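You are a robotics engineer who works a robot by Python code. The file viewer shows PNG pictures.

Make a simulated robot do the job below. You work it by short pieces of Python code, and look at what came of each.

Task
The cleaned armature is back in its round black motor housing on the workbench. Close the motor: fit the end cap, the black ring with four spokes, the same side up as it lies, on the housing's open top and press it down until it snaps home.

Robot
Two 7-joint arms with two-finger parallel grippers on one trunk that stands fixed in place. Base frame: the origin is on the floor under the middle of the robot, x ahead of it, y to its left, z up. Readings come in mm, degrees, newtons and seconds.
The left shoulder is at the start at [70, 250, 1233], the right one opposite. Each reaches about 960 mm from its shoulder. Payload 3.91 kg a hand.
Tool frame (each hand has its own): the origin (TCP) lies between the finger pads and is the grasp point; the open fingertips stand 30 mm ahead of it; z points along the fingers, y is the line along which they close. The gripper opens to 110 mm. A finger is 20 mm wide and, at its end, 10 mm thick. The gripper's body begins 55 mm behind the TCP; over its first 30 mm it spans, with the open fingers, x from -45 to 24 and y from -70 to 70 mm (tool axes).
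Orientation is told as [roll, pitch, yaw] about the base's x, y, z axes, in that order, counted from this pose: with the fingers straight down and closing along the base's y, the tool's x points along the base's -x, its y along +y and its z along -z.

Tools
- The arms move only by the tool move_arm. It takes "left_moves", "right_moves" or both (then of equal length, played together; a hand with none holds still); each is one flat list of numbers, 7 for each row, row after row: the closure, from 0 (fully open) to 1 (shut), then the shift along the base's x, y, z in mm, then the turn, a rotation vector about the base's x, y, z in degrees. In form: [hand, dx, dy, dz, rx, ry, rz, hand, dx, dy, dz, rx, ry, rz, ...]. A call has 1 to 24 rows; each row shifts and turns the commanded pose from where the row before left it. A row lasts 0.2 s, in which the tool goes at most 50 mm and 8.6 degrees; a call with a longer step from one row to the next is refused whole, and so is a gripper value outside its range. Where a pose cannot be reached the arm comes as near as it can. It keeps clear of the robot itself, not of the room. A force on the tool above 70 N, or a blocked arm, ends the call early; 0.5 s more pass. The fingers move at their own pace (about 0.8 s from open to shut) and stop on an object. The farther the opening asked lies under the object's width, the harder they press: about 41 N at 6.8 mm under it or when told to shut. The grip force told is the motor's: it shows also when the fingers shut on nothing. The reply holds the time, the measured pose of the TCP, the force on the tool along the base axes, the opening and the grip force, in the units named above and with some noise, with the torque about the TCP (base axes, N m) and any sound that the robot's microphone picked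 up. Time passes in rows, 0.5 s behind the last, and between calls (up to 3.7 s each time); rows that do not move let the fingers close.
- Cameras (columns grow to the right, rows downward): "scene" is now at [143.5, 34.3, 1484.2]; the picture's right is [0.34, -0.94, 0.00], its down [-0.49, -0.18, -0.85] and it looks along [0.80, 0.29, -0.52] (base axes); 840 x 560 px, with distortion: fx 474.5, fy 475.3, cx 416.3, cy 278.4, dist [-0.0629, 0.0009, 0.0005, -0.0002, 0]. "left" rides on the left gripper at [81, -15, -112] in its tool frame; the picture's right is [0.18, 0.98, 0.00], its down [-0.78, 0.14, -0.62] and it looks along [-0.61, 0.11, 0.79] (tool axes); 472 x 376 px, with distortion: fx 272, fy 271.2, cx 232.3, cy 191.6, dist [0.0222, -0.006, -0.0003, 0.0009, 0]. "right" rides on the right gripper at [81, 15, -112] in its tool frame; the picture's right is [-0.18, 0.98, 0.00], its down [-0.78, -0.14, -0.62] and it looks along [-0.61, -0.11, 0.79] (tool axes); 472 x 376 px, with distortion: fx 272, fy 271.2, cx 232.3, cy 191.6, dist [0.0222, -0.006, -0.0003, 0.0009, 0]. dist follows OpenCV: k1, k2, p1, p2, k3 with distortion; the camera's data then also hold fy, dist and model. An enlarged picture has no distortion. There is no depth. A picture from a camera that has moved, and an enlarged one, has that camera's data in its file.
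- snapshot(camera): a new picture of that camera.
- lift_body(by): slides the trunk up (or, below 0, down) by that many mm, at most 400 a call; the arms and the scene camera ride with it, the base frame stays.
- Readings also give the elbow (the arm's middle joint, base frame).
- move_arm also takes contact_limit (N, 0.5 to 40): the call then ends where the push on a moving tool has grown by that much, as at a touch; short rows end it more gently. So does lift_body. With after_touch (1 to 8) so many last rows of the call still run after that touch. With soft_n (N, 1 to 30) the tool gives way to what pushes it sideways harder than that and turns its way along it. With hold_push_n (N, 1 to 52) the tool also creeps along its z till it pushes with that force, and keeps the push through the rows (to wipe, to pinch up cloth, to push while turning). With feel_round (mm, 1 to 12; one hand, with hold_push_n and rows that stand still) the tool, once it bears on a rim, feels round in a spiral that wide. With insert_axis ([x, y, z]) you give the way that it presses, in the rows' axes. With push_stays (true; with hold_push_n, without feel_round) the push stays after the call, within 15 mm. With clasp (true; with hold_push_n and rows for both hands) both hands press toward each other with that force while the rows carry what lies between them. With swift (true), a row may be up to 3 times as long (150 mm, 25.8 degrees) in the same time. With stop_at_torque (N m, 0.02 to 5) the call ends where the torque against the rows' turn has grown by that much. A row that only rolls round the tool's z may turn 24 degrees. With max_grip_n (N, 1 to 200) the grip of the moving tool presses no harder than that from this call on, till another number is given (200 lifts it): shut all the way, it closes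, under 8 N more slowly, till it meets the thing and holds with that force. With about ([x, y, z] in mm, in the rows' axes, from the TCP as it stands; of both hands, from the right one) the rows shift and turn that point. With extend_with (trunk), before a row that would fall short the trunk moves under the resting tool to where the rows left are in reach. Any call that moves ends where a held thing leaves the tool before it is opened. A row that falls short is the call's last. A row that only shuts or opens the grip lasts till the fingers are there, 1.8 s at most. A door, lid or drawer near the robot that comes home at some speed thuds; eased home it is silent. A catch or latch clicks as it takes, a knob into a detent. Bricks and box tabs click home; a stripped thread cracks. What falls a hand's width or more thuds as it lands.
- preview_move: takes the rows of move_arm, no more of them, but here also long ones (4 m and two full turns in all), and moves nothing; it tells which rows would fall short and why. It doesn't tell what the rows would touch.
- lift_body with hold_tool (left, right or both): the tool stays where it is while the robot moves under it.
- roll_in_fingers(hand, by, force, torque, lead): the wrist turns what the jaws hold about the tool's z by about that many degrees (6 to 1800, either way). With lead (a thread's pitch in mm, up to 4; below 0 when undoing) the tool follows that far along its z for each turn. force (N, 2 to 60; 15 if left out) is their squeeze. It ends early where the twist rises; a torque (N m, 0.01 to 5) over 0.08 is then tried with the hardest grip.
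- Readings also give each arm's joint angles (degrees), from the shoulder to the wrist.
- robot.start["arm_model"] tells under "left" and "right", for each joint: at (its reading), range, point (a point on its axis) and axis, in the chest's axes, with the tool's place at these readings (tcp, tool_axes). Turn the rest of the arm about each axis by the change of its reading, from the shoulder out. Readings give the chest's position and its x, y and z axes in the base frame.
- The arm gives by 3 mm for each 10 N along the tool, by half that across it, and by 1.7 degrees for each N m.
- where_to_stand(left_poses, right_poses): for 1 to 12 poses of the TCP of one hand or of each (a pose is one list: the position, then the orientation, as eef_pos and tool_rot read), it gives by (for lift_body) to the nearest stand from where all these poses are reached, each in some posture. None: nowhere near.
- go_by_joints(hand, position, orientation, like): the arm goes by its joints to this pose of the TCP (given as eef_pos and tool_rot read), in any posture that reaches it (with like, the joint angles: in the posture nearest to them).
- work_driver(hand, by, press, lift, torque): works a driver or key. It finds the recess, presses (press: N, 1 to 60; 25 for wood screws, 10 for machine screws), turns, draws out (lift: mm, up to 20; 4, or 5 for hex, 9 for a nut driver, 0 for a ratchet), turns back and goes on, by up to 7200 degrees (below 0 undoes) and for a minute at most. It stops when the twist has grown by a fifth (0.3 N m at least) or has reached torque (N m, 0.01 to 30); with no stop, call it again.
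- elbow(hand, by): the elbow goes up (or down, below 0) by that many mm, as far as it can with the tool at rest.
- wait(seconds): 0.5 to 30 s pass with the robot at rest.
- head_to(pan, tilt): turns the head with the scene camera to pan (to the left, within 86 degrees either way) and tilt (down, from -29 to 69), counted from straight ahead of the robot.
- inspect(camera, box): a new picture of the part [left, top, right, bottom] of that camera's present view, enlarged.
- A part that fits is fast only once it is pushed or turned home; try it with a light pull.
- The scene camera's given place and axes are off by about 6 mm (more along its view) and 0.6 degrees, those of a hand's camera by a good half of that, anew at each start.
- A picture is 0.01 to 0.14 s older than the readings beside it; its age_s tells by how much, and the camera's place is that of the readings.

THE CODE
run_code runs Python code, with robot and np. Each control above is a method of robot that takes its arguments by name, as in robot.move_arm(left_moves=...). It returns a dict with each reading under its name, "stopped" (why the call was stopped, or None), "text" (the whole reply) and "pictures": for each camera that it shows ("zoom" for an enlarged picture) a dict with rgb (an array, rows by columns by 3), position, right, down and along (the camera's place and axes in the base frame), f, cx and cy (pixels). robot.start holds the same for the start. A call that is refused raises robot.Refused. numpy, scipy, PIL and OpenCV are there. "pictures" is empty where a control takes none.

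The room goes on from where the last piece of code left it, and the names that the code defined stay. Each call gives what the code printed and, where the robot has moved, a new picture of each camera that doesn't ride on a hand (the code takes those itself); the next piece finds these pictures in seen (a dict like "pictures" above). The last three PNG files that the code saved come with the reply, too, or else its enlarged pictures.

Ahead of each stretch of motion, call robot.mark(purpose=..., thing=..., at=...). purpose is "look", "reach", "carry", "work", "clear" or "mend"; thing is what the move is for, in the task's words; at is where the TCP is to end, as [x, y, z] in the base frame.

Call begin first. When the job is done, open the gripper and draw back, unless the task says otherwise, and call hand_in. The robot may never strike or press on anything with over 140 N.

Request:
begin()

```text
The code runs in /workdir/runs/start0.
clock: 0.0
left_eef_pos: [324.2, 467.5, 1157.5]
left_tool_rot: [-0.2, 0.1, -0.1]
left_wrist_force: [-0.5, -0.2, 0.4]
left_wrist_torque: [-0.03, -0.03, 0.01]
left_opening: 110.1
left_finger_force: 0.1
left_joint angles: [40.3, 113.8, -30.0, 132.0, 111.7, -87.1, 27.5]
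left_elbow: [-14.4, 618.5, 1359.2]
right_eef_pos: [500.1, 1.8, 1245.7]
right_tool_rot: [-0.2, 0.0, 0.0]
right_wrist_force: [0.1, -0.3, -0.9]
right_wrist_torque: [0.02, -0.03, 0.0]
right_opening: 110.1
right_finger_force: 0.1
right_joint angles: [104.8, 17.6, -76.9, 98.1, -73.1, 104.8, -95.6]
right_elbow: [440.5, -352.0, 1336.6]
trunk travel left (down, up): [-668.0, 272.0]
chest position: [3.8, 2.4, 1232.0]
chest axes: [[1.0, 0.0004, -0.0027], [-0.0004, 1.0, -0.0016], [0.0027, 0.0016, 1.0]]
head pan, tilt: [19.6, 31.1]
at 0 s; pictures: scene
```

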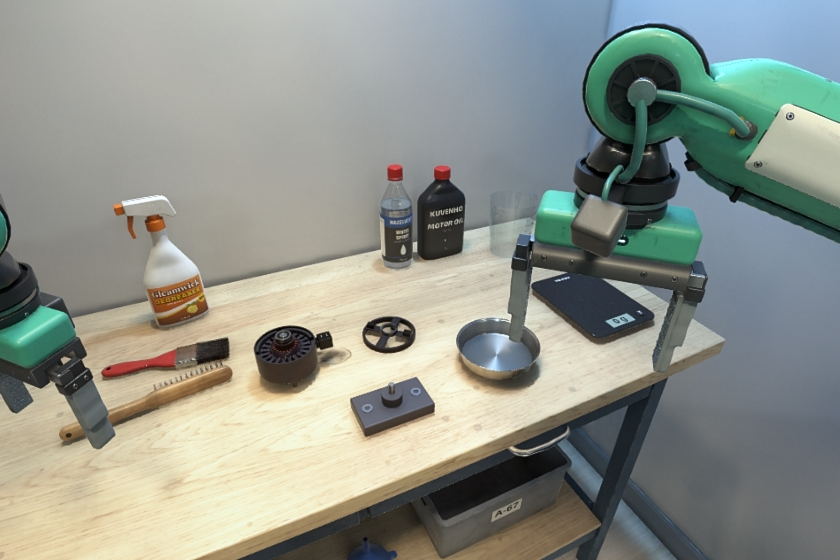

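```python
print(robot.start.keys())
from PIL import Image
import cv2
def show(d): 
    for k,v in d.items():
        if k!='rgb': print(k,v)
show(robot.start['pictures']['scene'])
a=robot.inspect(camera='scene',box=[240,305,350,400]); z1=a['pictures']['zoom']; show(z1); print(z1['rgb'].shape)
a=robot.inspect(camera='scene',box=[345,300,435,370]); z2=a['pictures']['zoom']; show(z2)
a=robot.inspect(camera='scene',box=[230,290,460,445]); z3=a['pictures']['zoom']; show(z3)
print(robot.start['arm_model'])
```

```text
dict_keys(['stopped', 'text', 'clock', 'left_eef_pos', 'left_tool_rot', 'left_wrist_force', 'left_wrist_torque', 'left_opening', 'left_finger_force', 'left_joint angles', 'left_elbow', 'right_eef_pos', 'right_tool_rot', 'right_wrist_force', 'right_wrist_torque', 'right_opening', 'right_finger_force', 'right_joint angles', 'right_elbow', 'trunk travel left (down, up)', 'chest position', 'chest axes', 'head pan, tilt', 'pictures', 'arm_model'])
position [ 143.5   34.3 1484.2]
right [ 3.366e-01 -9.417e-01  6.000e-04]
down [-0.4888 -0.1752 -0.8547]
along [ 0.8049  0.2874 -0.5192]
f 474.5
cx 416.3
cy 278.4
fy 475.3
dist [-0.0629  0.0009  0.0005 -0.0002  0.    ]
model radial
age_s 0.041
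position [ 143.5   34.3 1484.2]
right [ 3.366e-01 -9.417e-01  6.000e-04]
down [-0.4888 -0.1752 -0.8547]
along [ 0.8049  0.2874 -0.5192]
f 2780.3
cx 1137.4
cy -156.0
age_s 0.041
(564, 840, 3)
position [ 143.5   34.3 1484.2]
right [ 3.366e-01 -9.417e-01  6.000e-04]
down [-0.4888 -0.1752 -0.8547]
along [ 0.8049  0.2874 -0.5192]
f 3812.5
cx 632.2
cy -173.2
age_s 0.041
position [ 143.5   34.3 1484.2]
right [ 3.366e-01 -9.417e-01  6.000e-04]
down [-0.4888 -0.1752 -0.8547]
along [ 0.8049  0.2874 -0.5192]
f 1699.2
cx 680.5
cy -41.7
age_s 0.041
{'left': {'at': [40.33, 113.81, -30.04, 131.97, 111.67, -87.13, 27.53], 'range': [[-66.0, 170.0], [-23.0, 147.0], [-147.0, 147.0], [2.0, 144.0], [-164.0, 164.0], [-115.0, 115.0], [-172.0, 172.0]], 'point': [[66.6, 172.5, 0.8], [66.6, 248.1, 0.9], [35.2, 357.8, 37.9], [-19.1, 617.8, 128.6], [94.7, 579.5, 130.5], [317.6, 463.4, 118.6], [317.8, 463.5, 63.6]], 'axis': [[0.0, -1.0, -0.0016], [0.7606, -0.001, 0.6492], [0.2621, -0.9144, -0.3085], [0.1334, 0.351, -0.9268], [-0.8859, 0.4614, 0.0472], [-0.4621, -0.8868, -0.004], [-0.0045, -0.0022, 1.0]], 'slides': [False, False, False, False, False, False, False], 'tcp': [318.4, 463.8, -71.4], 'tool_axes': [[-1.0, -0.0002, -0.0045], [-0.0002, 1.0, 0.0022], [0.0045, 0.0022, -1.0]]}, 'right': {'at': [104.77, 17.61, -76.92, 98.11, -73.1, 104.83, -95.65], 'range': [[-66.0, 170.0], [-23.0, 147.0], [-147.0, 147.0], [2.0, 144.0], [-164.0, 164.0], [-115.0, 115.0], [-172.0, 172.0]], 'point': [[66.6, -176.3, 0.2], [66.6, -251.9, 0.1], [177.1, -288.3, 29.5], [439.5, -354.5, 104.1], [469.6, -244.1, 140.3], [493.3, -2.2, 205.4], [493.5, -2.1, 150.4]], 'axis': [[0.0, -1.0, -0.0016], [0.2576, 0.0015, -0.9663], [0.921, -0.3029, 0.245], [-0.317, -0.2171, 0.9232], [0.0943, 0.9614, 0.2584], [-0.9951, 0.0986, -0.0037],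 [0.004, 0.0022, -1.0]], 'slides': [False, False, False, False, False, False, False], 'tcp': [494.1, -1.8, 15.4], 'tool_axes': [[-1.0, 0.0002, -0.004], [0.0002, 1.0, 0.0022], [0.004, 0.0022, -1.0]]}}
at 0 s; pictures: 002_zoom.png, 003_zoom.png, 004_zoom.png
```

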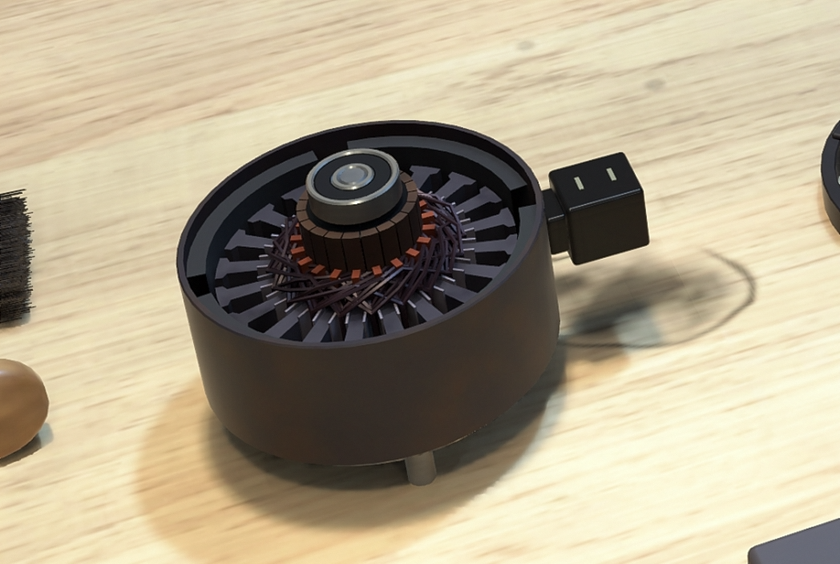

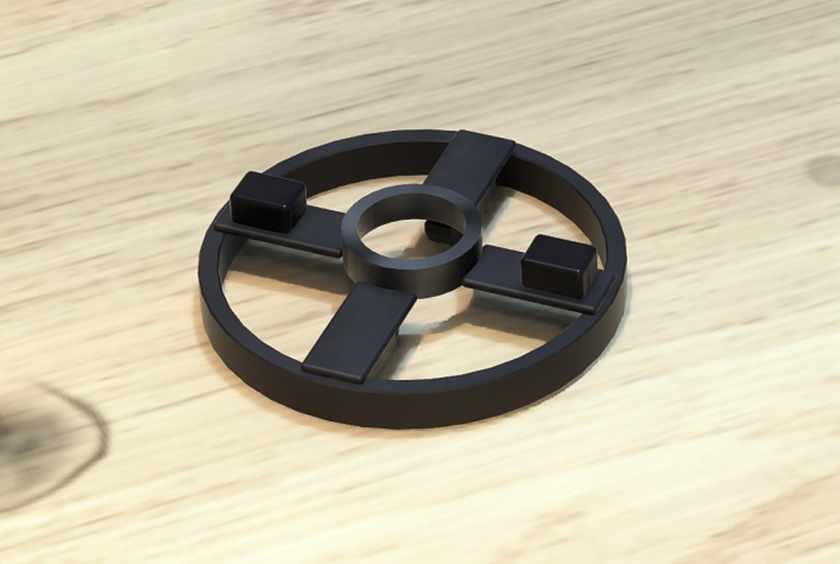

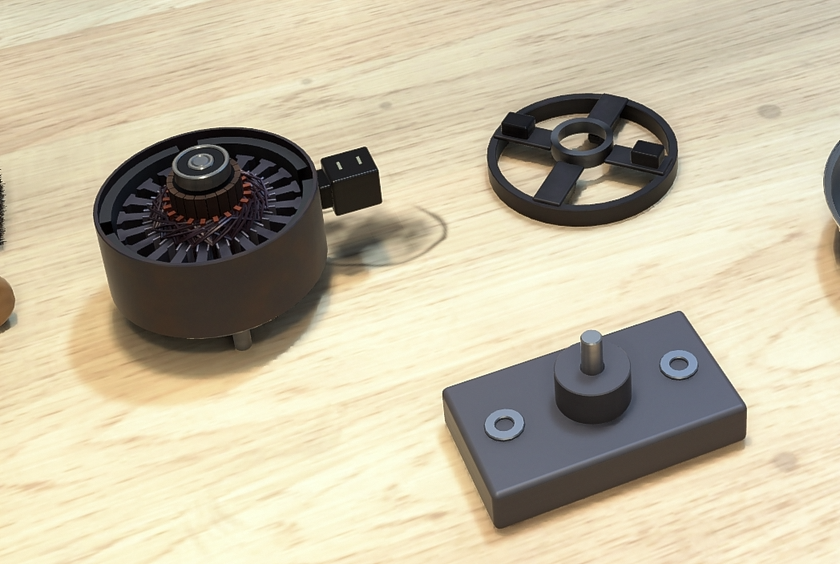

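```python
L0=robot.snapshot(camera='left')['pictures']['left']; R0=robot.snapshot(camera='right')['pictures']['right']
show(L0); show(R0)
Image.fromarray(L0['rgb']).resize((944,752),Image.LANCZOS).save('l0.png');Image.fromarray(R0['rgb']).resize((944,752),Image.LANCZOS).save('r0.png')
```

```text
position [ 243.7  452.1 1270.2]
right [-1.777e-01  9.841e-01 -8.000e-04]
down [0.7765 0.1407 0.6143]
along [ 0.6047  0.1086 -0.789 ]
f 272.0
cx 232.3
cy 191.6
fy 271.2
dist [ 0.0222 -0.006  -0.0003  0.0009  0.    ]
model radial
age_s 0.039
position [ 419.8   15.8 1357.3]
right [ 0.1777  0.9841 -0.0022]
down [ 0.7767 -0.1388  0.6145]
along [ 0.6044 -0.1108 -0.7889]
f 272.0
cx 232.3
cy 191.6
fy 271.2
dist [ 0.0222 -0.006  -0.0003  0.0009  0.    ]
model radial
age_s 0.043
at 0 s; pictures: l0.png, r0.png
```

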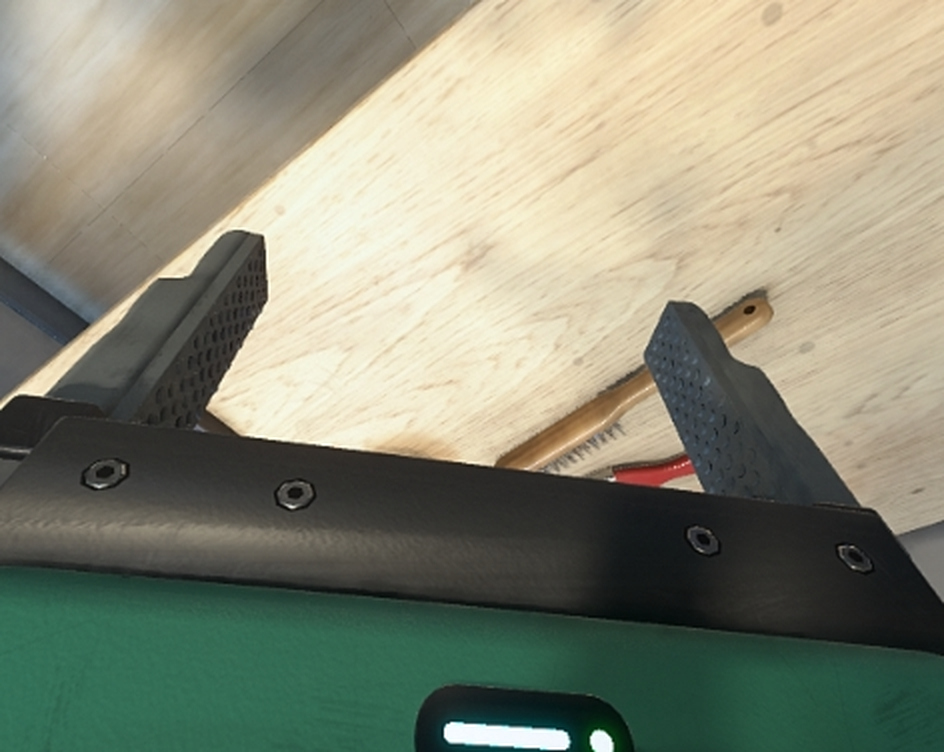

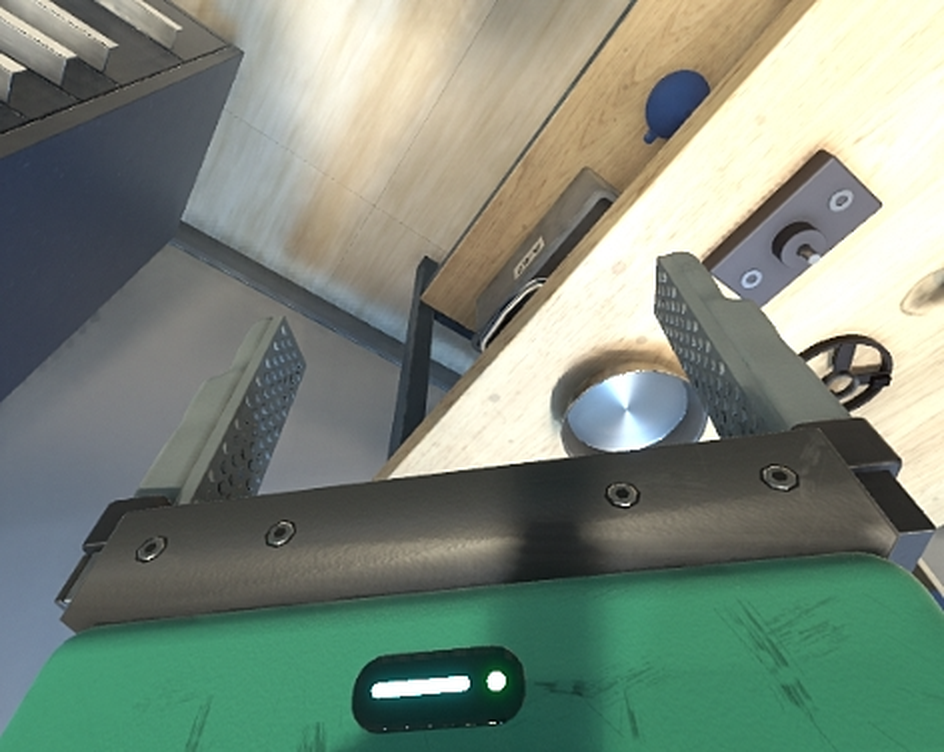

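```python
rz1=robot.inspect(camera='right',box=[340,60,460,160])['pictures']['zoom']; show(rz1)
rz2=robot.inspect(camera='right',box=[385,155,465,220])['pictures']['zoom']; show(rz2)
lz1=robot.inspect(camera='left',box=[330,120,430,200])['pictures']['zoom']; show(lz1)
```

```text
position [ 419.8   15.8 1357.3]
right [ 0.1777  0.9841 -0.0022]
down [ 0.7767 -0.1388  0.6145]
along [ 0.6044 -0.1108 -0.7889]
f 1027.4
cx -389.5
cy 494.1
age_s 0.043
position [ 419.8   15.8 1357.3]
right [ 0.1777  0.9841 -0.0022]
down [ 0.7767 -0.1388  0.6145]
along [ 0.6044 -0.1108 -0.7889]
f 1582.2
cx -871.5
cy 211.5
age_s 0.043
position [ 243.7  452.1 1270.2]
right [-1.777e-01  9.841e-01 -8.000e-04]
down [0.7765 0.1407 0.6143]
along [ 0.6047  0.1086 -0.789 ]
f 1281.7
cx -453.4
cy 336.7
age_s 0.039
at 0 s; pictures: 007_zoom.png, 008_zoom.png, 009_zoom.png
```

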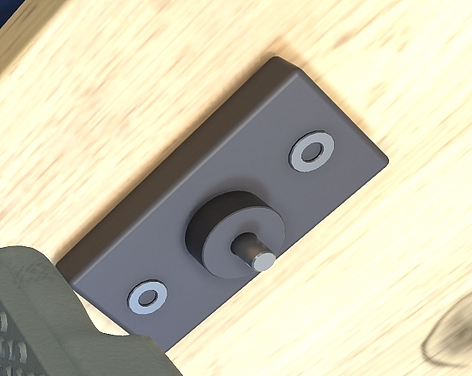

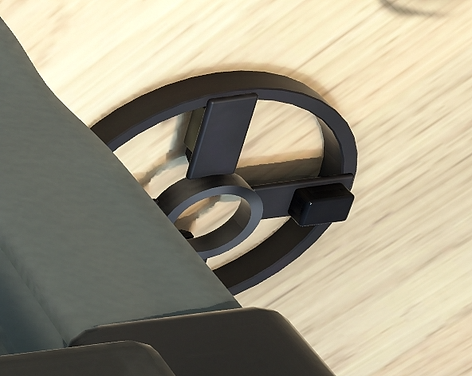

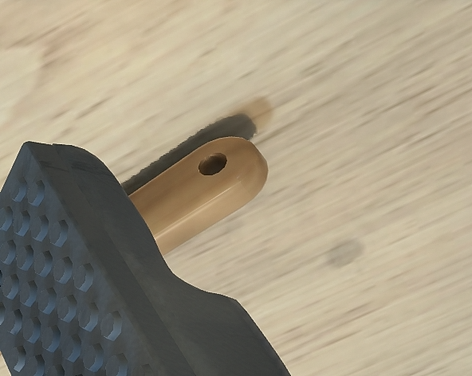

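```python
z4=robot.inspect(camera='scene',box=[30,400,130,470])['pictures']['zoom']; show(z4)
```

```text
position [ 143.5   34.3 1484.2]
right [ 3.366e-01 -9.417e-01  6.000e-04]
down [-0.4888 -0.1752 -0.8547]
along [ 0.8049  0.2874 -0.5192]
f 3443.0
cx 2973.6
cy -905.4
age_s 0.041
at 0 s; pictures: 010_zoom.png
```

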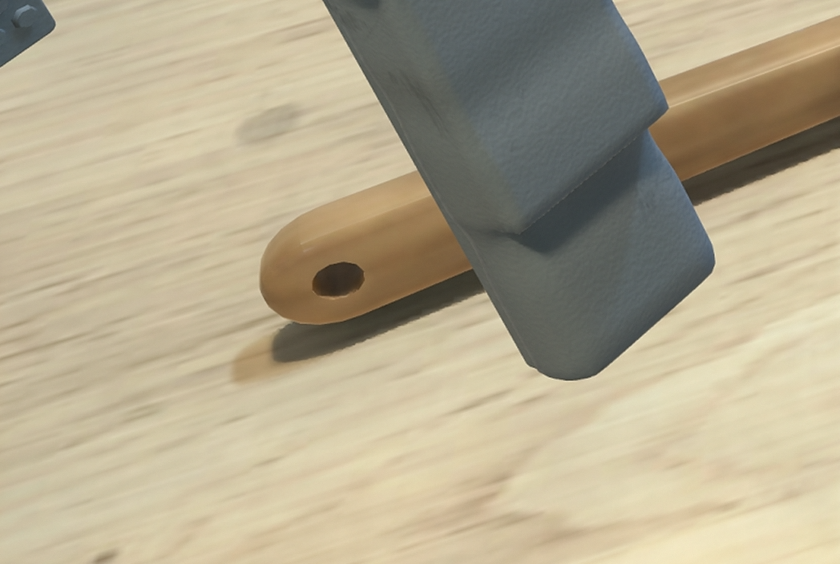

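```python
def ray(p,u,v):
    if 'dist' in p:
        K=np.array([[p['f'],0,p['cx']],[0,p['fy'],p['cy']],[0,0,1]])
        x,y=cv2.undistortPoints(np.array([[[u,v]]],float),K,np.array(p['dist'],float))[0,0]
    else:
        x=(u-p['cx'])/p['f']; y=(v-p['cy'])/p['f']
    d=np.array(p['along'])+x*np.array(p['right'])+y*np.array(p['down'])
    return np.array(p['position'],float), d/np.linalg.norm(d)
def tri(*rs):
    A=np.zeros((3,3));b=np.zeros(3)
    for o,d in rs:
        M=np.eye(3)-np.outer(d,d);A+=M;b+=M@o
    X=np.linalg.solve(A,b)
    return X.round(1),[round(float(np.linalg.norm(np.cross(X-o,d))),1) for o,d in rs]
def onz(p,u,v,z):
    o,d=ray(p,u,v);return o+d*(z-o[2])/d[2]
def proj(p,X):
    X=np.atleast_2d(X)-np.array(p['position'])
    c=np.stack([X@np.array(p['right']),X@np.array(p['down']),X@np.array(p['along'])],1)
    if 'dist' in p:
        K=np.array([[p['f'],0,p['cx']],[0,p['fy'],p['cy']],[0,0,1]])
        return cv2.projectPoints(c,np.zeros(3),np.zeros(3),K,np.array(p['dist'],float))[0][:,0]
    return np.stack([p['cx']+p['f']*c[:,0]/c[:,2],p['cy']+p['f']*c[:,1]/c[:,2]],1)
print('washerL',tri(ray(z3,504,424),ray(rz1,311,152)))
print('washerR',tri(ray(z3,678.5,363.5),ray(rz1,147,298)))
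print('pin',tri(ray(z3,591,337),ray(rz1,264,262)))
print('hole',tri(ray(z4,338,279),ray(lz1,212,164)))
print('knot',tri(ray(z4,268,123),ray(lz1,344,253)))
print('hub',tri(ray(z2,412,225),ray(rz2,213,220)))
print('spokeend',tri(ray(z2,303,368),ray(rz2,256,95)),tri(ray(z2,364,378),ray(rz2,209,99)))
print('block',tri(ray(z2,268,188),ray(rz2,328,204)))
```

```text
washerL (array([633.6, 293.7, 902.8]), [0.8, 0.8])
washerR (array([694.4, 231.3, 904.3]), [1.0, 1.0])
pin (array([664.6, 262.9, 938.4]), [0.6, 0.6])
hole (array([408.1, 694.8, 917.5]), [0.5, 0.5])
knot (array([441.1, 769.3, 900.2]), [0.3, 0.3])
hub (array([841.4, 341.2, 904.5]), [1.4, 1.4])
spokeend (array([796.3, 351.7, 891.3]), [0.9, 0.9]) (array([792. , 333.3, 896. ]), [1.5, 1.5])
block (array([839.7, 379.3, 906.7]), [2.1, 2.1])
at 0 s; pictures: none, as the robot has not moved
```

```python
def tiles(cam,boxes):
    return [robot.inspect(camera=cam,box=b)['pictures']['zoom'] for b in boxes]
ST=tiles('scene',[[x,y,x+240,y+160] for x,y in [(0,400),(200,380),(0,290),(200,260),(400,230),(400,330),(500,260)]])
LT=tiles('left',[[x,y,x+160,y+128] for x,y in [(130,100),(200,0),(312,0),(312,110),(200,105)]])
RT=tiles('right',[[x,y,x+160,y+128] for x,y in [(312,0),(312,100),(190,115)]])
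def ortho(ps,z,x0=200,x1=1100,y0=-200,y1=1000,s=1.0):
    xs=np.arange(x0,x1,s);ys=np.arange(y0,y1,s)
    X,Y=np.meshgrid(xs,ys,indexing='ij')
    P=np.stack([X.ravel(),Y.ravel(),np.full(X.size,z)],1)
    out=np.zeros(X.shape+(3,),np.uint8)
    for p in ps:
        uv=proj(p,P).astype(np.float32)
        u=uv[:,0].reshape(X.shape);v=uv[:,1].reshape(X.shape)
        h,w=p['rgb'].shape[:2]
        m=(u>0)&(u<w-1)&(v>0)&(v<h-1)
        im=cv2.remap(p['rgb'],u,v,cv2.INTER_LINEAR)
        out[m]=im[m]
    return out
oS,oL,oR=[ortho(t,900) for t in (ST,LT,RT)]
for n,o in zip('SLR',(oS,oL,oR)): Image.fromarray(o[::-1,::-1]).save(f'o{n}.png')
```

```text
at 0 s; pictures: oS.png, oL.png, oR.png
```

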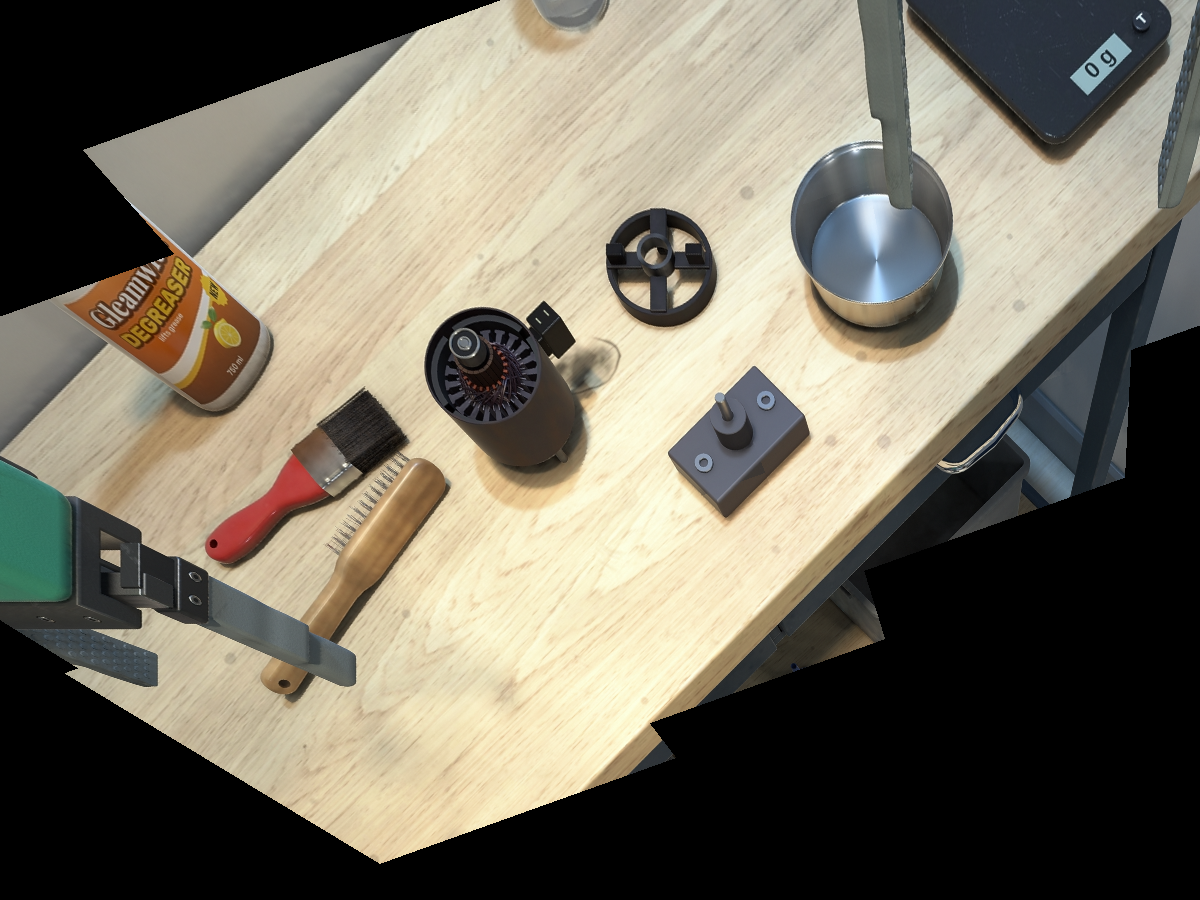

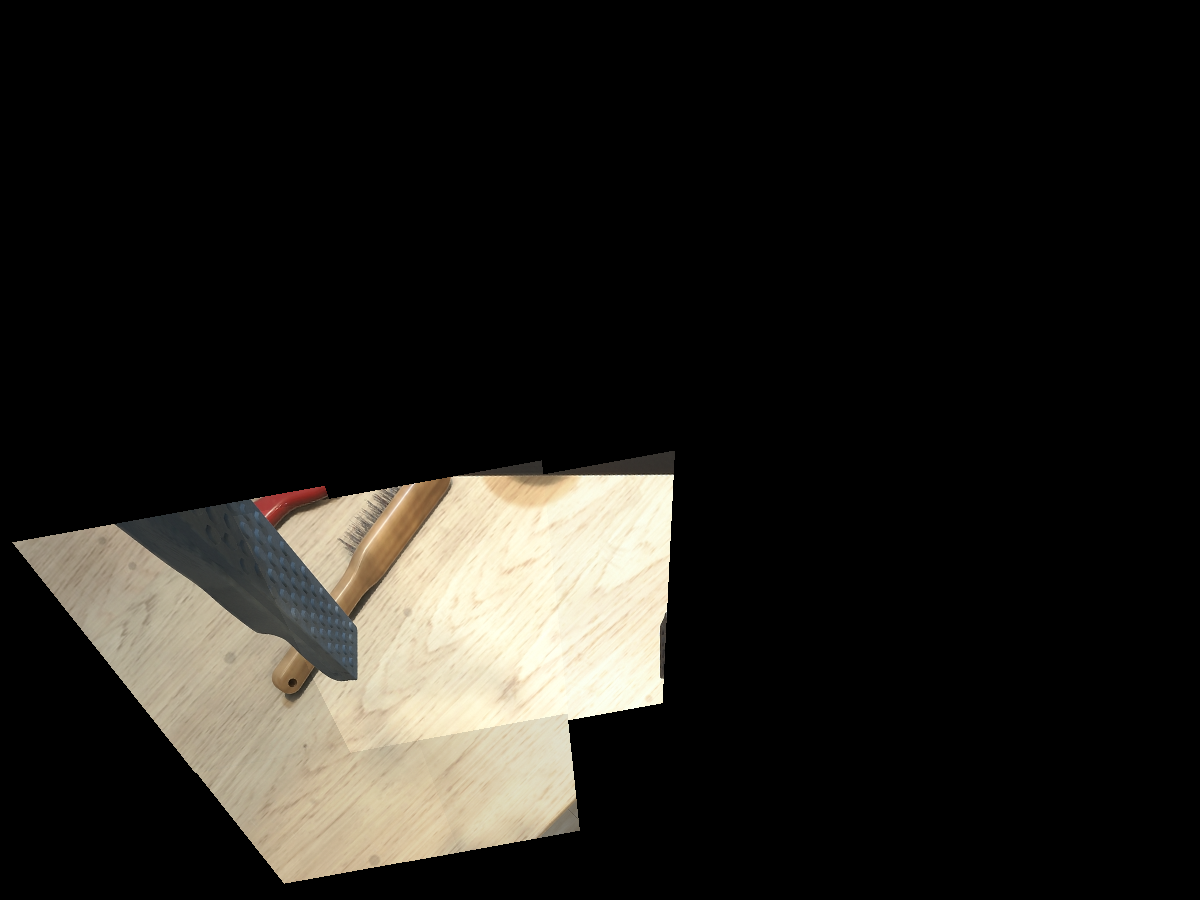

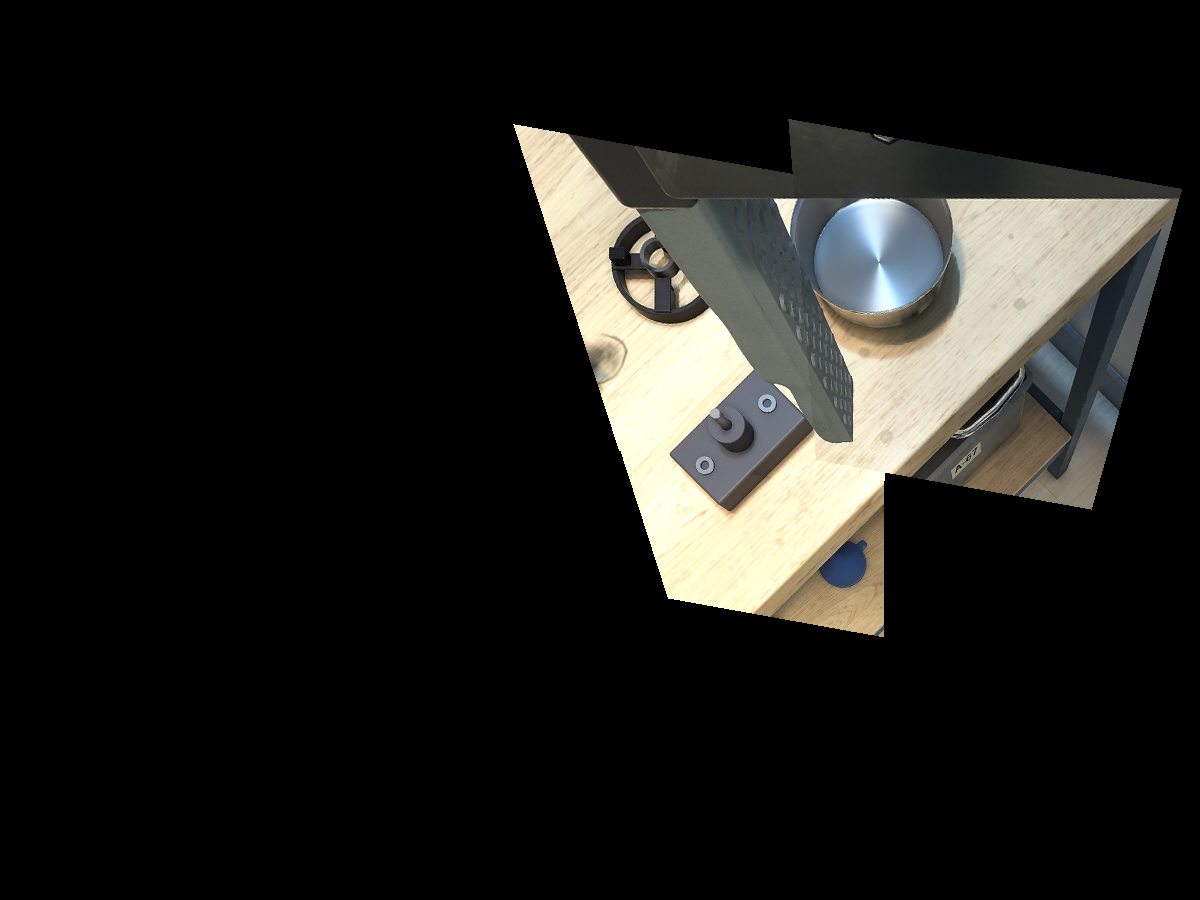

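```python
from scipy.optimize import least_squares
from scipy.spatial.transform import Rotation as Rot
def hp(o):
    g=o[...,2].astype(np.float32)*0.6+o[...,1].astype(np.float32)*0.4
    return cv2.GaussianBlur(g,(0,0),0.8)-cv2.GaussianBlur(g,(0,0),4)
def wood(o):
    o=o.astype(int)
    return (o[...,0]>140)&(o[...,1]>125)&(o[...,2]>100)&(o[...,0]>=o[...,2])
def match(oa,ob,x0,y0,s=1.0,h=18,sr=12,step=20,th=0.6):
    a,b=hp(oa),hp(ob);ma,mb=wood(oa),wood(ob);res=[]
    for i in range(h+sr+8,a.shape[0]-h-sr-8,step):
        for j in range(h+sr+8,a.shape[1]-h-sr-8,step):
            k=h+7
            if ma[i-k:i+k,j-k:j+k].mean()<0.995 or mb[i-k:i+k,j-k:j+k].mean()<0.995: continue
            r=cv2.matchTemplate(b[i-h-sr:i+h+sr+1,j-h-sr:j+h+sr+1],a[i-h:i+h+1,j-h:j+h+1],cv2.TM_CCOEFF_NORMED)
            p,q=np.unravel_index(r.argmax(),r.shape)
            if r.max()<th or min(p,q)==0 or max(p,q)==2*sr: continue
            g=np.array([(r[p+1,q]-r[p-1,q])/2,(r[p,q+1]-r[p,q-1])/2])
            H=np.array([[r[p+1,q]+r[p-1,q]-2*r[p,q],(r[p+1,q+1]+r[p-1,q-1]-r[p+1,q-1]-r[p-1,q+1])/4],[0,r[p,q+1]+r[p,q-1]-2*r[p,q]]]);H[1,0]=H[0,1]
            d=-np.linalg.solve(H,g)
            if np.abs(d).max()>1.5: continue
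            res.append([x0+i*s,y0+j*s,x0+(i+p-sr+d[0])*s,y0+(j+q-sr+d[1])*s,r.max()])
    return np.array(res)
mSL=match(oS,oL,200,-200);mSR=match(oS,oR,200,-200)
print(len(mSL),len(mSR))
print(np.c_[mSL[:,:2],mSL[:,2:4]-mSL[:,:2],mSL[:,4]].round(2)[::8]);print(np.c_[mSR[:,:2],mSR[:,2:4]-mSR[:,:2],mSR[:,4]].round(2)[::2])
def camR(p): return np.stack([p['right'],p['down'],p['along']],1).astype(float)
def corr(p,c):
    q=dict(p);R=camR(p);q['position']=np.array(p['position'])+R@c[:3]
    R2=R@Rot.from_rotvec(np.radians(c[3:6])).as_matrix()
    q['right'],q['down'],q['along']=R2.T
    return q
def cdir(p,xy,z):
    P=np.c_[xy,np.full(len(xy),z)]-p['position'];return P@camR(p)
def back(p,d,z):
    D=d@np.linalg.inv(camR(p));return (np.array(p['position'])+D*((z-p['position'][2])/D[:,2])[:,None])[:,:2]
S0=robot.start['pictures']['scene']
obs=[(S0,0,cdir(S0,mSL[:,:2],900),L0,1,cdir(L0,mSL[:,2:4],900)),(S0,0,cdir(S0,mSR[:,:2],900),R0,2,cdir(R0,mSR[:,2:4],900))]
sig=np.array([3,3,5,.35,.35,.35, 2,2,3,.2,.2,.2, 2,2,3,.2,.2,.2])
def resid(x):
    r=[x[:18]/sig]
    for pa,ia,da,pb,ib,db in obs:
        r.append((back(corr(pa,x[6*ia:6*ia+6]),da,x[18])-back(corr(pb,x[6*ib:6*ib+6]),db,x[18])).ravel()/0.4)
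    return np.concatenate(r)
s=least_squares(resid,np.r_[np.zeros(18),900],loss='soft_l1');print(s.x.round(2),np.sqrt(np.diag(np.linalg.inv(s.jac.T@s.jac))).round(2),np.median(np.abs(s.fun[18:]))*.4)
CAL=s.x
```

```text
187 46
[[ 2.78e+02  5.98e+02 -1.00e-01 -1.30e+00  9.50e-01]
 [ 2.98e+02  6.58e+02  1.00e-01 -7.80e-01  9.70e-01]
 [ 3.18e+02  6.18e+02  2.20e-01 -1.05e+00  9.80e-01]
 [ 3.38e+02  5.38e+02  8.00e-01 -2.14e+00  9.80e-01]
 [ 3.38e+02  6.98e+02  2.30e-01 -2.60e-01  9.80e-01]
 [ 3.58e+02  5.78e+02  1.11e+00 -1.76e+00  7.30e-01]
 [ 3.58e+02  7.38e+02  3.20e-01  1.70e-01  9.60e-01]
 [ 3.78e+02  5.98e+02  9.70e-01 -1.39e+00  9.40e-01]
 [ 3.98e+02  4.58e+02  2.07e+00 -3.25e+00  8.60e-01]
 [ 3.98e+02  6.18e+02  1.02e+00 -1.14e+00  9.90e-01]
 [ 4.18e+02  4.58e+02  2.01e+00 -3.02e+00  9.60e-01]
 [ 4.18e+02  6.18e+02  1.11e+00 -1.14e+00  9.80e-01]
 [ 4.38e+02  4.78e+02  2.05e+00 -2.81e+00  9.70e-01]
 [ 4.38e+02  7.98e+02  8.70e-01  1.90e-01  9.80e-01]
 [ 4.58e+02  5.18e+02  2.00e+00 -2.55e+00  9.40e-01]
 [ 4.78e+02  4.18e+02  2.13e+00 -3.12e+00  9.80e-01]
 [ 4.78e+02  5.78e+02  1.72e+00 -1.77e+00  9.80e-01]
 [ 4.98e+02  4.98e+02  2.09e+00 -2.57e+00  9.50e-01]
 [ 5.18e+02  4.18e+02  2.20e+00 -3.06e+00  9.80e-01]
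 [ 5.18e+02  5.78e+02  1.93e+00 -1.85e+00  9.90e-01]
 [ 5.38e+02  4.98e+02  2.06e+00 -2.34e+00  9.80e-01]
 [ 5.58e+02  4.38e+02  2.38e+00 -2.89e+00  9.50e-01]
 [ 5.78e+02  3.98e+02  2.33e+00 -3.07e+00  9.80e-01]
 [ 5.98e+02  3.78e+02  1.94e+00 -2.89e+00  9.20e-01]]
[[ 5.18e+02  2.58e+02  7.94e+00 -3.99e+00  9.80e-01]
 [ 5.38e+02  2.58e+02  7.70e+00 -4.13e+00  9.40e-01]
 [ 5.38e+02  2.98e+02  7.97e+00 -4.71e+00  9.60e-01]
 [ 5.58e+02  2.38e+02  7.21e+00 -3.86e+00  9.60e-01]
 [ 5.58e+02  3.18e+02  7.09e+00 -4.38e+00  9.60e-01]
 [ 5.78e+02  2.18e+02  6.94e+00 -3.86e+00  9.60e-01]
 [ 5.98e+02  1.78e+02  6.20e+00 -3.21e+00  9.60e-01]
 [ 6.18e+02  1.58e+02  5.84e+00 -3.09e+00  8.90e-01]
 [ 6.58e+02  1.18e+02  5.16e+00 -2.68e+00  9.50e-01]
 [ 6.78e+02  3.58e+02  5.35e+00 -5.99e+00  9.40e-01]
 [ 6.98e+02  1.18e+02  4.30e+00 -2.82e+00  9.40e-01]
 [ 6.98e+02  3.58e+02  4.96e+00 -6.14e+00  9.60e-01]
 [ 7.18e+02  9.80e+01  4.00e+00 -2.83e+00  9.60e-01]
 [ 7.18e+02  3.18e+02  4.07e+00 -5.43e+00  9.50e-01]
 [ 7.18e+02  3.58e+02  4.94e+00 -6.63e+00  9.40e-01]
 [ 7.38e+02  3.18e+02  4.08e+00 -5.95e+00  9.60e-01]
 [ 7.38e+02  3.58e+02  4.14e+00 -6.21e+00  9.70e-01]
 [ 7.98e+02 -2.00e+00  1.51e+00 -1.08e+00  9.40e-01]
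 [ 8.18e+02 -2.00e+00  1.03e+00 -1.12e+00  9.70e-01]
 [ 8.38e+02 -2.20e+01  7.50e-01 -1.12e+00  9.50e-01]
 [ 8.58e+02 -8.20e+01 -6.00e-02 -5.00e-02  9.70e-01]
 [ 8.58e+02 -4.20e+01 -8.00e-02 -4.00e-01  9.30e-01]
 [ 8.58e+02 -2.00e+00  2.00e-02 -1.17e+00  9.70e-01]]
[ 2.5800e+00 -4.4400e+00  4.5400e+00 -1.9000e-01 -8.0000e-02  1.0000e-02
 -3.3000e-01 -1.1000e-01  2.9700e+00 -2.6000e-01 -1.7000e-01  7.0000e-02
  3.8000e-01 -2.0000e+00 -1.0440e+01 -2.2000e-01  2.0000e-02 -2.0000e-01
  9.0509e+02] [2.18 2.25 3.67 0.06 0.14 0.09 2.   1.72 4.17 0.11 0.11 0.12 1.84 2.23
 4.24 0.1  0.11 0.13 4.9 ] 0.11210418670486888
at 0 s; pictures: none, as the robot has not moved
```

```python
np.set_printoptions(suppress=True,linewidth=150)
def gam(p,g=0.55,box=None,sc=1):
    im=(255*(p['rgb']/255.)**g).astype(np.uint8)
    if box: im=im[box[1]:box[3],box[0]:box[2]]
    if sc!=1: im=cv2.resize(im,None,fx=sc,fy=sc,interpolation=cv2.INTER_CUBIC)
    return np.ascontiguousarray(im)
Image.fromarray(gam(z1,0.5,[160,100,660,500],2)).save('a.png')
Image.fromarray(gam(z2,0.5,[180,110,660,450],2)).save('b.png')
Image.fromarray(gam(rz2,0.5,[70,50,380,320],3)).save('c.png')
```

```text
at 0 s; pictures: a.png, b.png, c.png
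```

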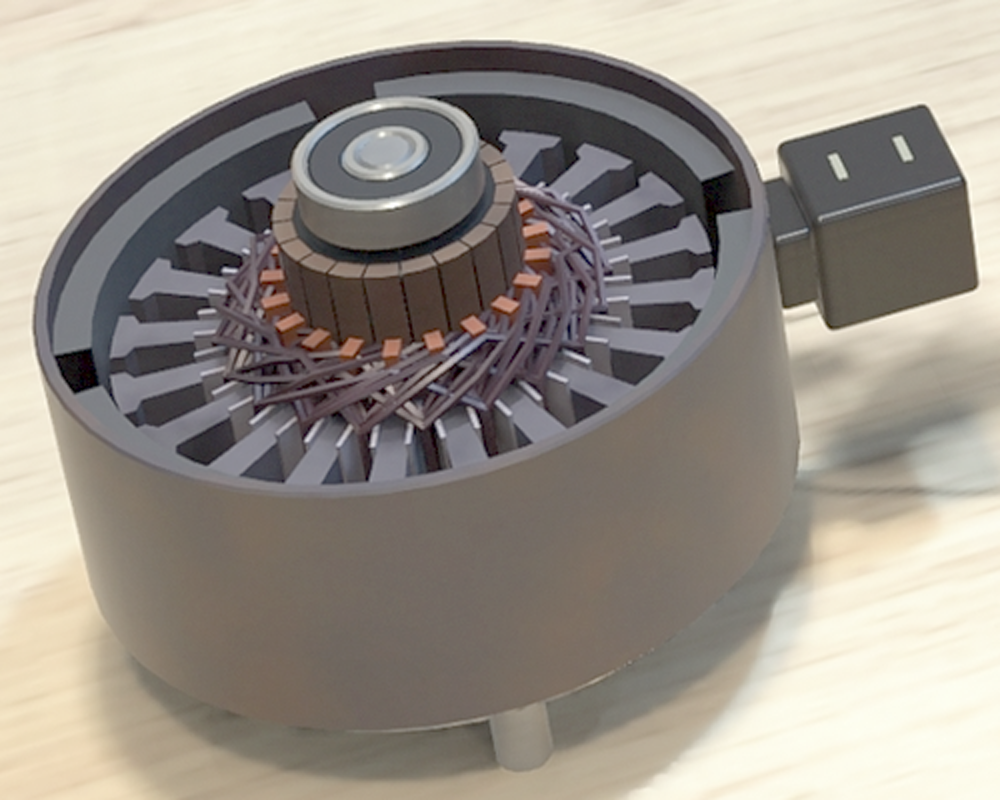

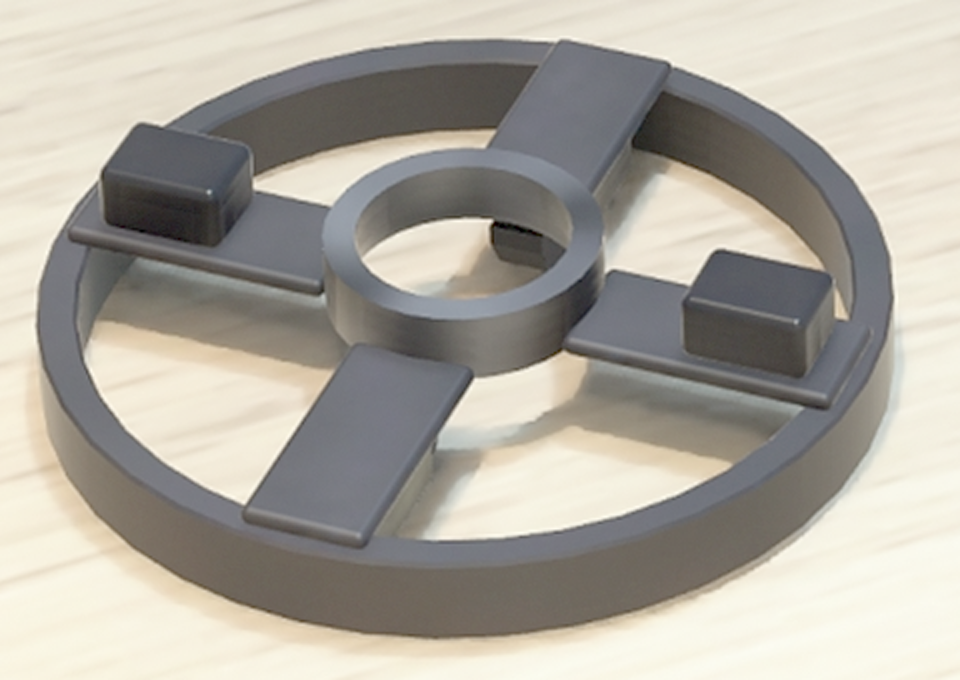

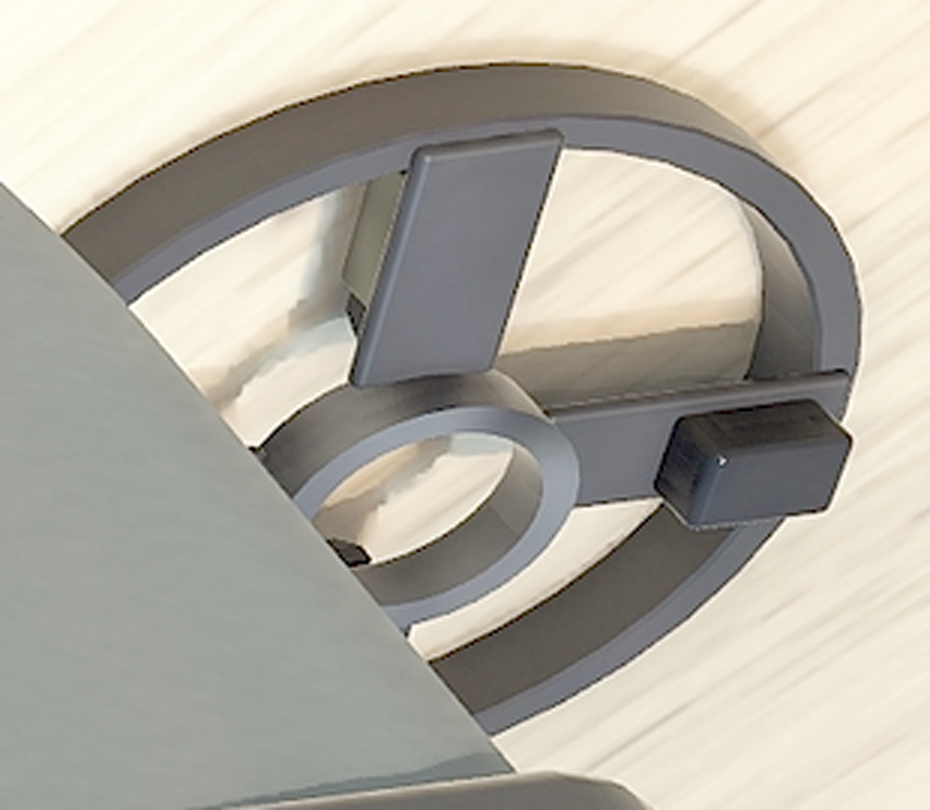

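```python
ZB=905.0
cz1,cz2=corr(z1,CAL[:6]),corr(z2,CAL[:6])
def circfit(P):
    A=np.c_[2*P[:,0],2*P[:,1],np.ones(len(P))];c=np.linalg.lstsq(A,(P[:,:2]**2).sum(1),rcond=None)[0]
    r=np.sqrt(c[2]+c[0]**2+c[1]**2);return c[:2],r,np.linalg.norm(P[:,:2]-c[:2],axis=1)-r
def bp(p,pts,z): return np.array([onz(p,u,v,z) for u,v in pts])
B=lambda pts:[(180+(u+.5)/2-.5,110+(v+.5)/2-.5) for u,v in pts]
A_=lambda pts:[(160+(u+.5)/2-.5,100+(v+.5)/2-.5) for u,v in pts]
capc={'bot':B([(60,462),(150,558),(300,620),(440,637),(600,622),(750,560),(860,465)]),
'top':B([(38,300),(200,108),(330,56),(460,40),(700,77),(800,138),(870,215),(893,290),(700,518),(560,560),(420,567),(250,536),(100,440)]),
'hub':B([(323,235),(400,158),(465,148),(560,172),(604,235),(560,295),(465,320),(360,292)]),
'hubin':B([(354,235),(465,167),(573,233),(465,298),(400,180),(540,280)]),
'topin':B([(76,310),(300,90),(450,63),(750,135),(853,290),(700,490),(450,541),(150,450)])}
def rr(p,pts,z,c,r): return np.linalg.norm(bp(p,pts,z)[:,:2]-c,axis=1)-r
f=lambda x:np.r_[rr(cz2,capc['bot'],ZB,x[:2],x[2]),rr(cz2,capc['top'],ZB+x[3],x[:2],x[2]),rr(cz2,capc['hub'],ZB+x[4],x[:2],x[5]),rr(cz2,capc['hubin'],ZB+x[4],x[:2],x[6]),rr(cz2,capc['topin'],ZB+x[3],x[:2],x[7])]
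s=least_squares(f,[830,335,53,12,20,17,13,49]);print('cap c,R,h,hubh,hubR,hubr,Rin',s.x.round(1),np.abs(s.fun).max());CAP=s.x
for h in (12,13,14,15):
    P=bp(cz2,B([(246,508),(366,535),(560,41),(669,63),(70,228),(828,395),(868,328)]),ZB+h)[:,:2]-CAP[:2];print(h,P.round(1).tolist())
for h in (20,21,22,23):
    P=bp(cz2,B([(102,172),(213,195),(252,147),(140,123),(683,298),(802,323),(833,275),(718,249)]),ZB+h)[:,:2]-CAP[:2];print(h,P.mean(0).round(1),P.round(1).tolist())
hc={'top':A_([(33,320),(70,215),(200,105),(350,52),(480,40),(620,60),(720,118),(765,200),(730,315),(600,425),(450,483),(320,498),(170,475),(70,410)]),
'topin':A_([(42,320),(200,114),(480,48),(715,125),(757,205),(600,415),(320,487),(170,465)]),
'bot':A_([(100,620),(160,680),(260,718),(380,727),(520,705),(650,652),(760,560),(797,470)]),
'brg':A_([(291,165),(330,112),(400,96),(460,112),(480,145),(440,195),(370,211),(315,197)]),
'ledge':A_([(54,350),(100,225),(200,143),(303,102),(377,83),(480,71),(620,93),(700,138),(733,172)]),
'ledgein':A_([(92,347),(130,245),(220,165),(313,124),(480,96),(600,116),(698,178)])}
for h in (65,70,75):
    f=lambda x:np.r_[rr(cz1,hc['top'],ZB+h,x[:2],x[2]),rr(cz1,hc['bot'],ZB+x[3],x[:2],x[2]),rr(cz1,hc['brg'],ZB+x[4],x[:2],x[5]),rr(cz1,hc['topin'],ZB+h,x[:2],x[6]),rr(cz1,hc['ledge'],ZB+x[7],x[:2],x[6]),rr(cz1,hc['ledgein'],ZB+x[7],x[:2],x[8])]
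    s=least_squares(f,[680,480,55,12,90,13,53,60,47]);print(h,'c,R,bot,brgh,brgR,Rin,ledgeh,ledgeR',s.x.round(1),np.abs(s.fun).max(), 'foot',(bp(cz1,A_([(525,755)]),ZB)[0,:2]-s.x[:2]).round(1))
```

```text
cap c,R,h,hubh,hubR,hubr,Rin [821.9 331.4  51.4  10.5  19.5  16.9  13.1  46.9] 1.0022227004163184
12 [[-47.9, 7.7], [-47.7, -7.3], [49.7, 7.8], [50.0, -6.9], [-6.4, 49.6], [-5.6, -48.7], [8.0, -48.8]]
13 [[-49.0, 7.2], [-48.8, -7.8], [48.5, 7.2], [48.7, -7.4], [-7.6, 49.0], [-6.7, -49.2], [6.8, -49.3]]
14 [[-50.1, 6.6], [-49.9, -8.4], [47.2, 6.7], [47.5, -7.9], [-8.7, 48.4], [-7.9, -49.6], [5.7, -49.7]]
15 [[-51.2, 6.1], [-51.0, -8.9], [45.9, 6.1], [46.2, -8.5], [-9.9, 47.8], [-9.1, -50.0], [4.5, -50.1]]
20 [1.4 0.5] [[-4.3, 45.8], [-3.9, 31.2], [6.5, 30.7], [6.4, 45.6], [-3.6, -29.7], [-3.3, -44.6], [6.6, -44.9], [6.7, -30.2]]
21 [ 0.2 -0. ] [[-5.5, 45.2], [-5.1, 30.6], [5.3, 30.1], [5.1, 45.0], [-4.7, -30.1], [-4.5, -45.1], [5.4, -45.4], [5.5, -30.7]]
22 [-1.  -0.6] [[-6.7, 44.6], [-6.3, 30.0], [4.1, 29.5], [3.9, 44.4], [-5.9, -30.6], [-5.6, -45.5], [4.2, -45.8], [4.3, -31.1]]
23 [-2.2 -1.1] [[-7.9, 44.0], [-7.5, 29.4], [2.9, 28.9], [2.7, 43.8], [-7.1, -31.1], [-6.8, -46.0], [3.0, -46.3], [3.1, -31.6]]
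65 c,R,bot,brgh,brgR,Rin,ledgeh,ledgeR [666.8 458.5  51.8  21.6  83.8  13.3  50.   60.   44. ] 0.9095468108140707 foot [-27.  -27.2]
70 c,R,bot,brgh,brgR,Rin,ledgeh,ledgeR [661.8 454.4  51.3  27.   88.6  13.1  49.5  65.   43.6] 0.9007274130530121 foot [-22.  -23.1]
75 c,R,bot,brgh,brgR,Rin,ledgeh,ledgeR [656.8 450.3  50.8  32.4  93.4  13.   49.   70.   43.2] 0.8919078606583923 foot [-16.9 -19. ]
at 0 s; pictures: none, as the robot has not moved
```

```python
for x in (815,822,830,840):
    print(x,robot.where_to_stand(left_poses=[[x,331,948,0,0,0],[x,331,1000,0,0,0],[662,454,1020,0,0,0],[662,454,1060,0,0,0]])['text'])
print(robot.preview_move(left_moves=[0,276,-62,-57,0,0,0, 0,215,-74,-90,0,0,0, 0,7,0,-62,0,0,0, 0,10,0,0,0,0,0])['text'])
f1=robot.inspect(camera='scene',box=[470,270,570,350])['pictures']['zoom']
f2=robot.inspect(camera='left',box=[70,100,170,180])['pictures']['zoom']
f3=robot.inspect(camera='left',box=[295,135,395,215])['pictures']['zoom']
```

```text
815 by: None
822 by: None
830 by: None
840 by: None
every row is in reach
at 0 s; pictures: scene, 031_zoom.png, 032_zoom.png, 033_zoom.png
```

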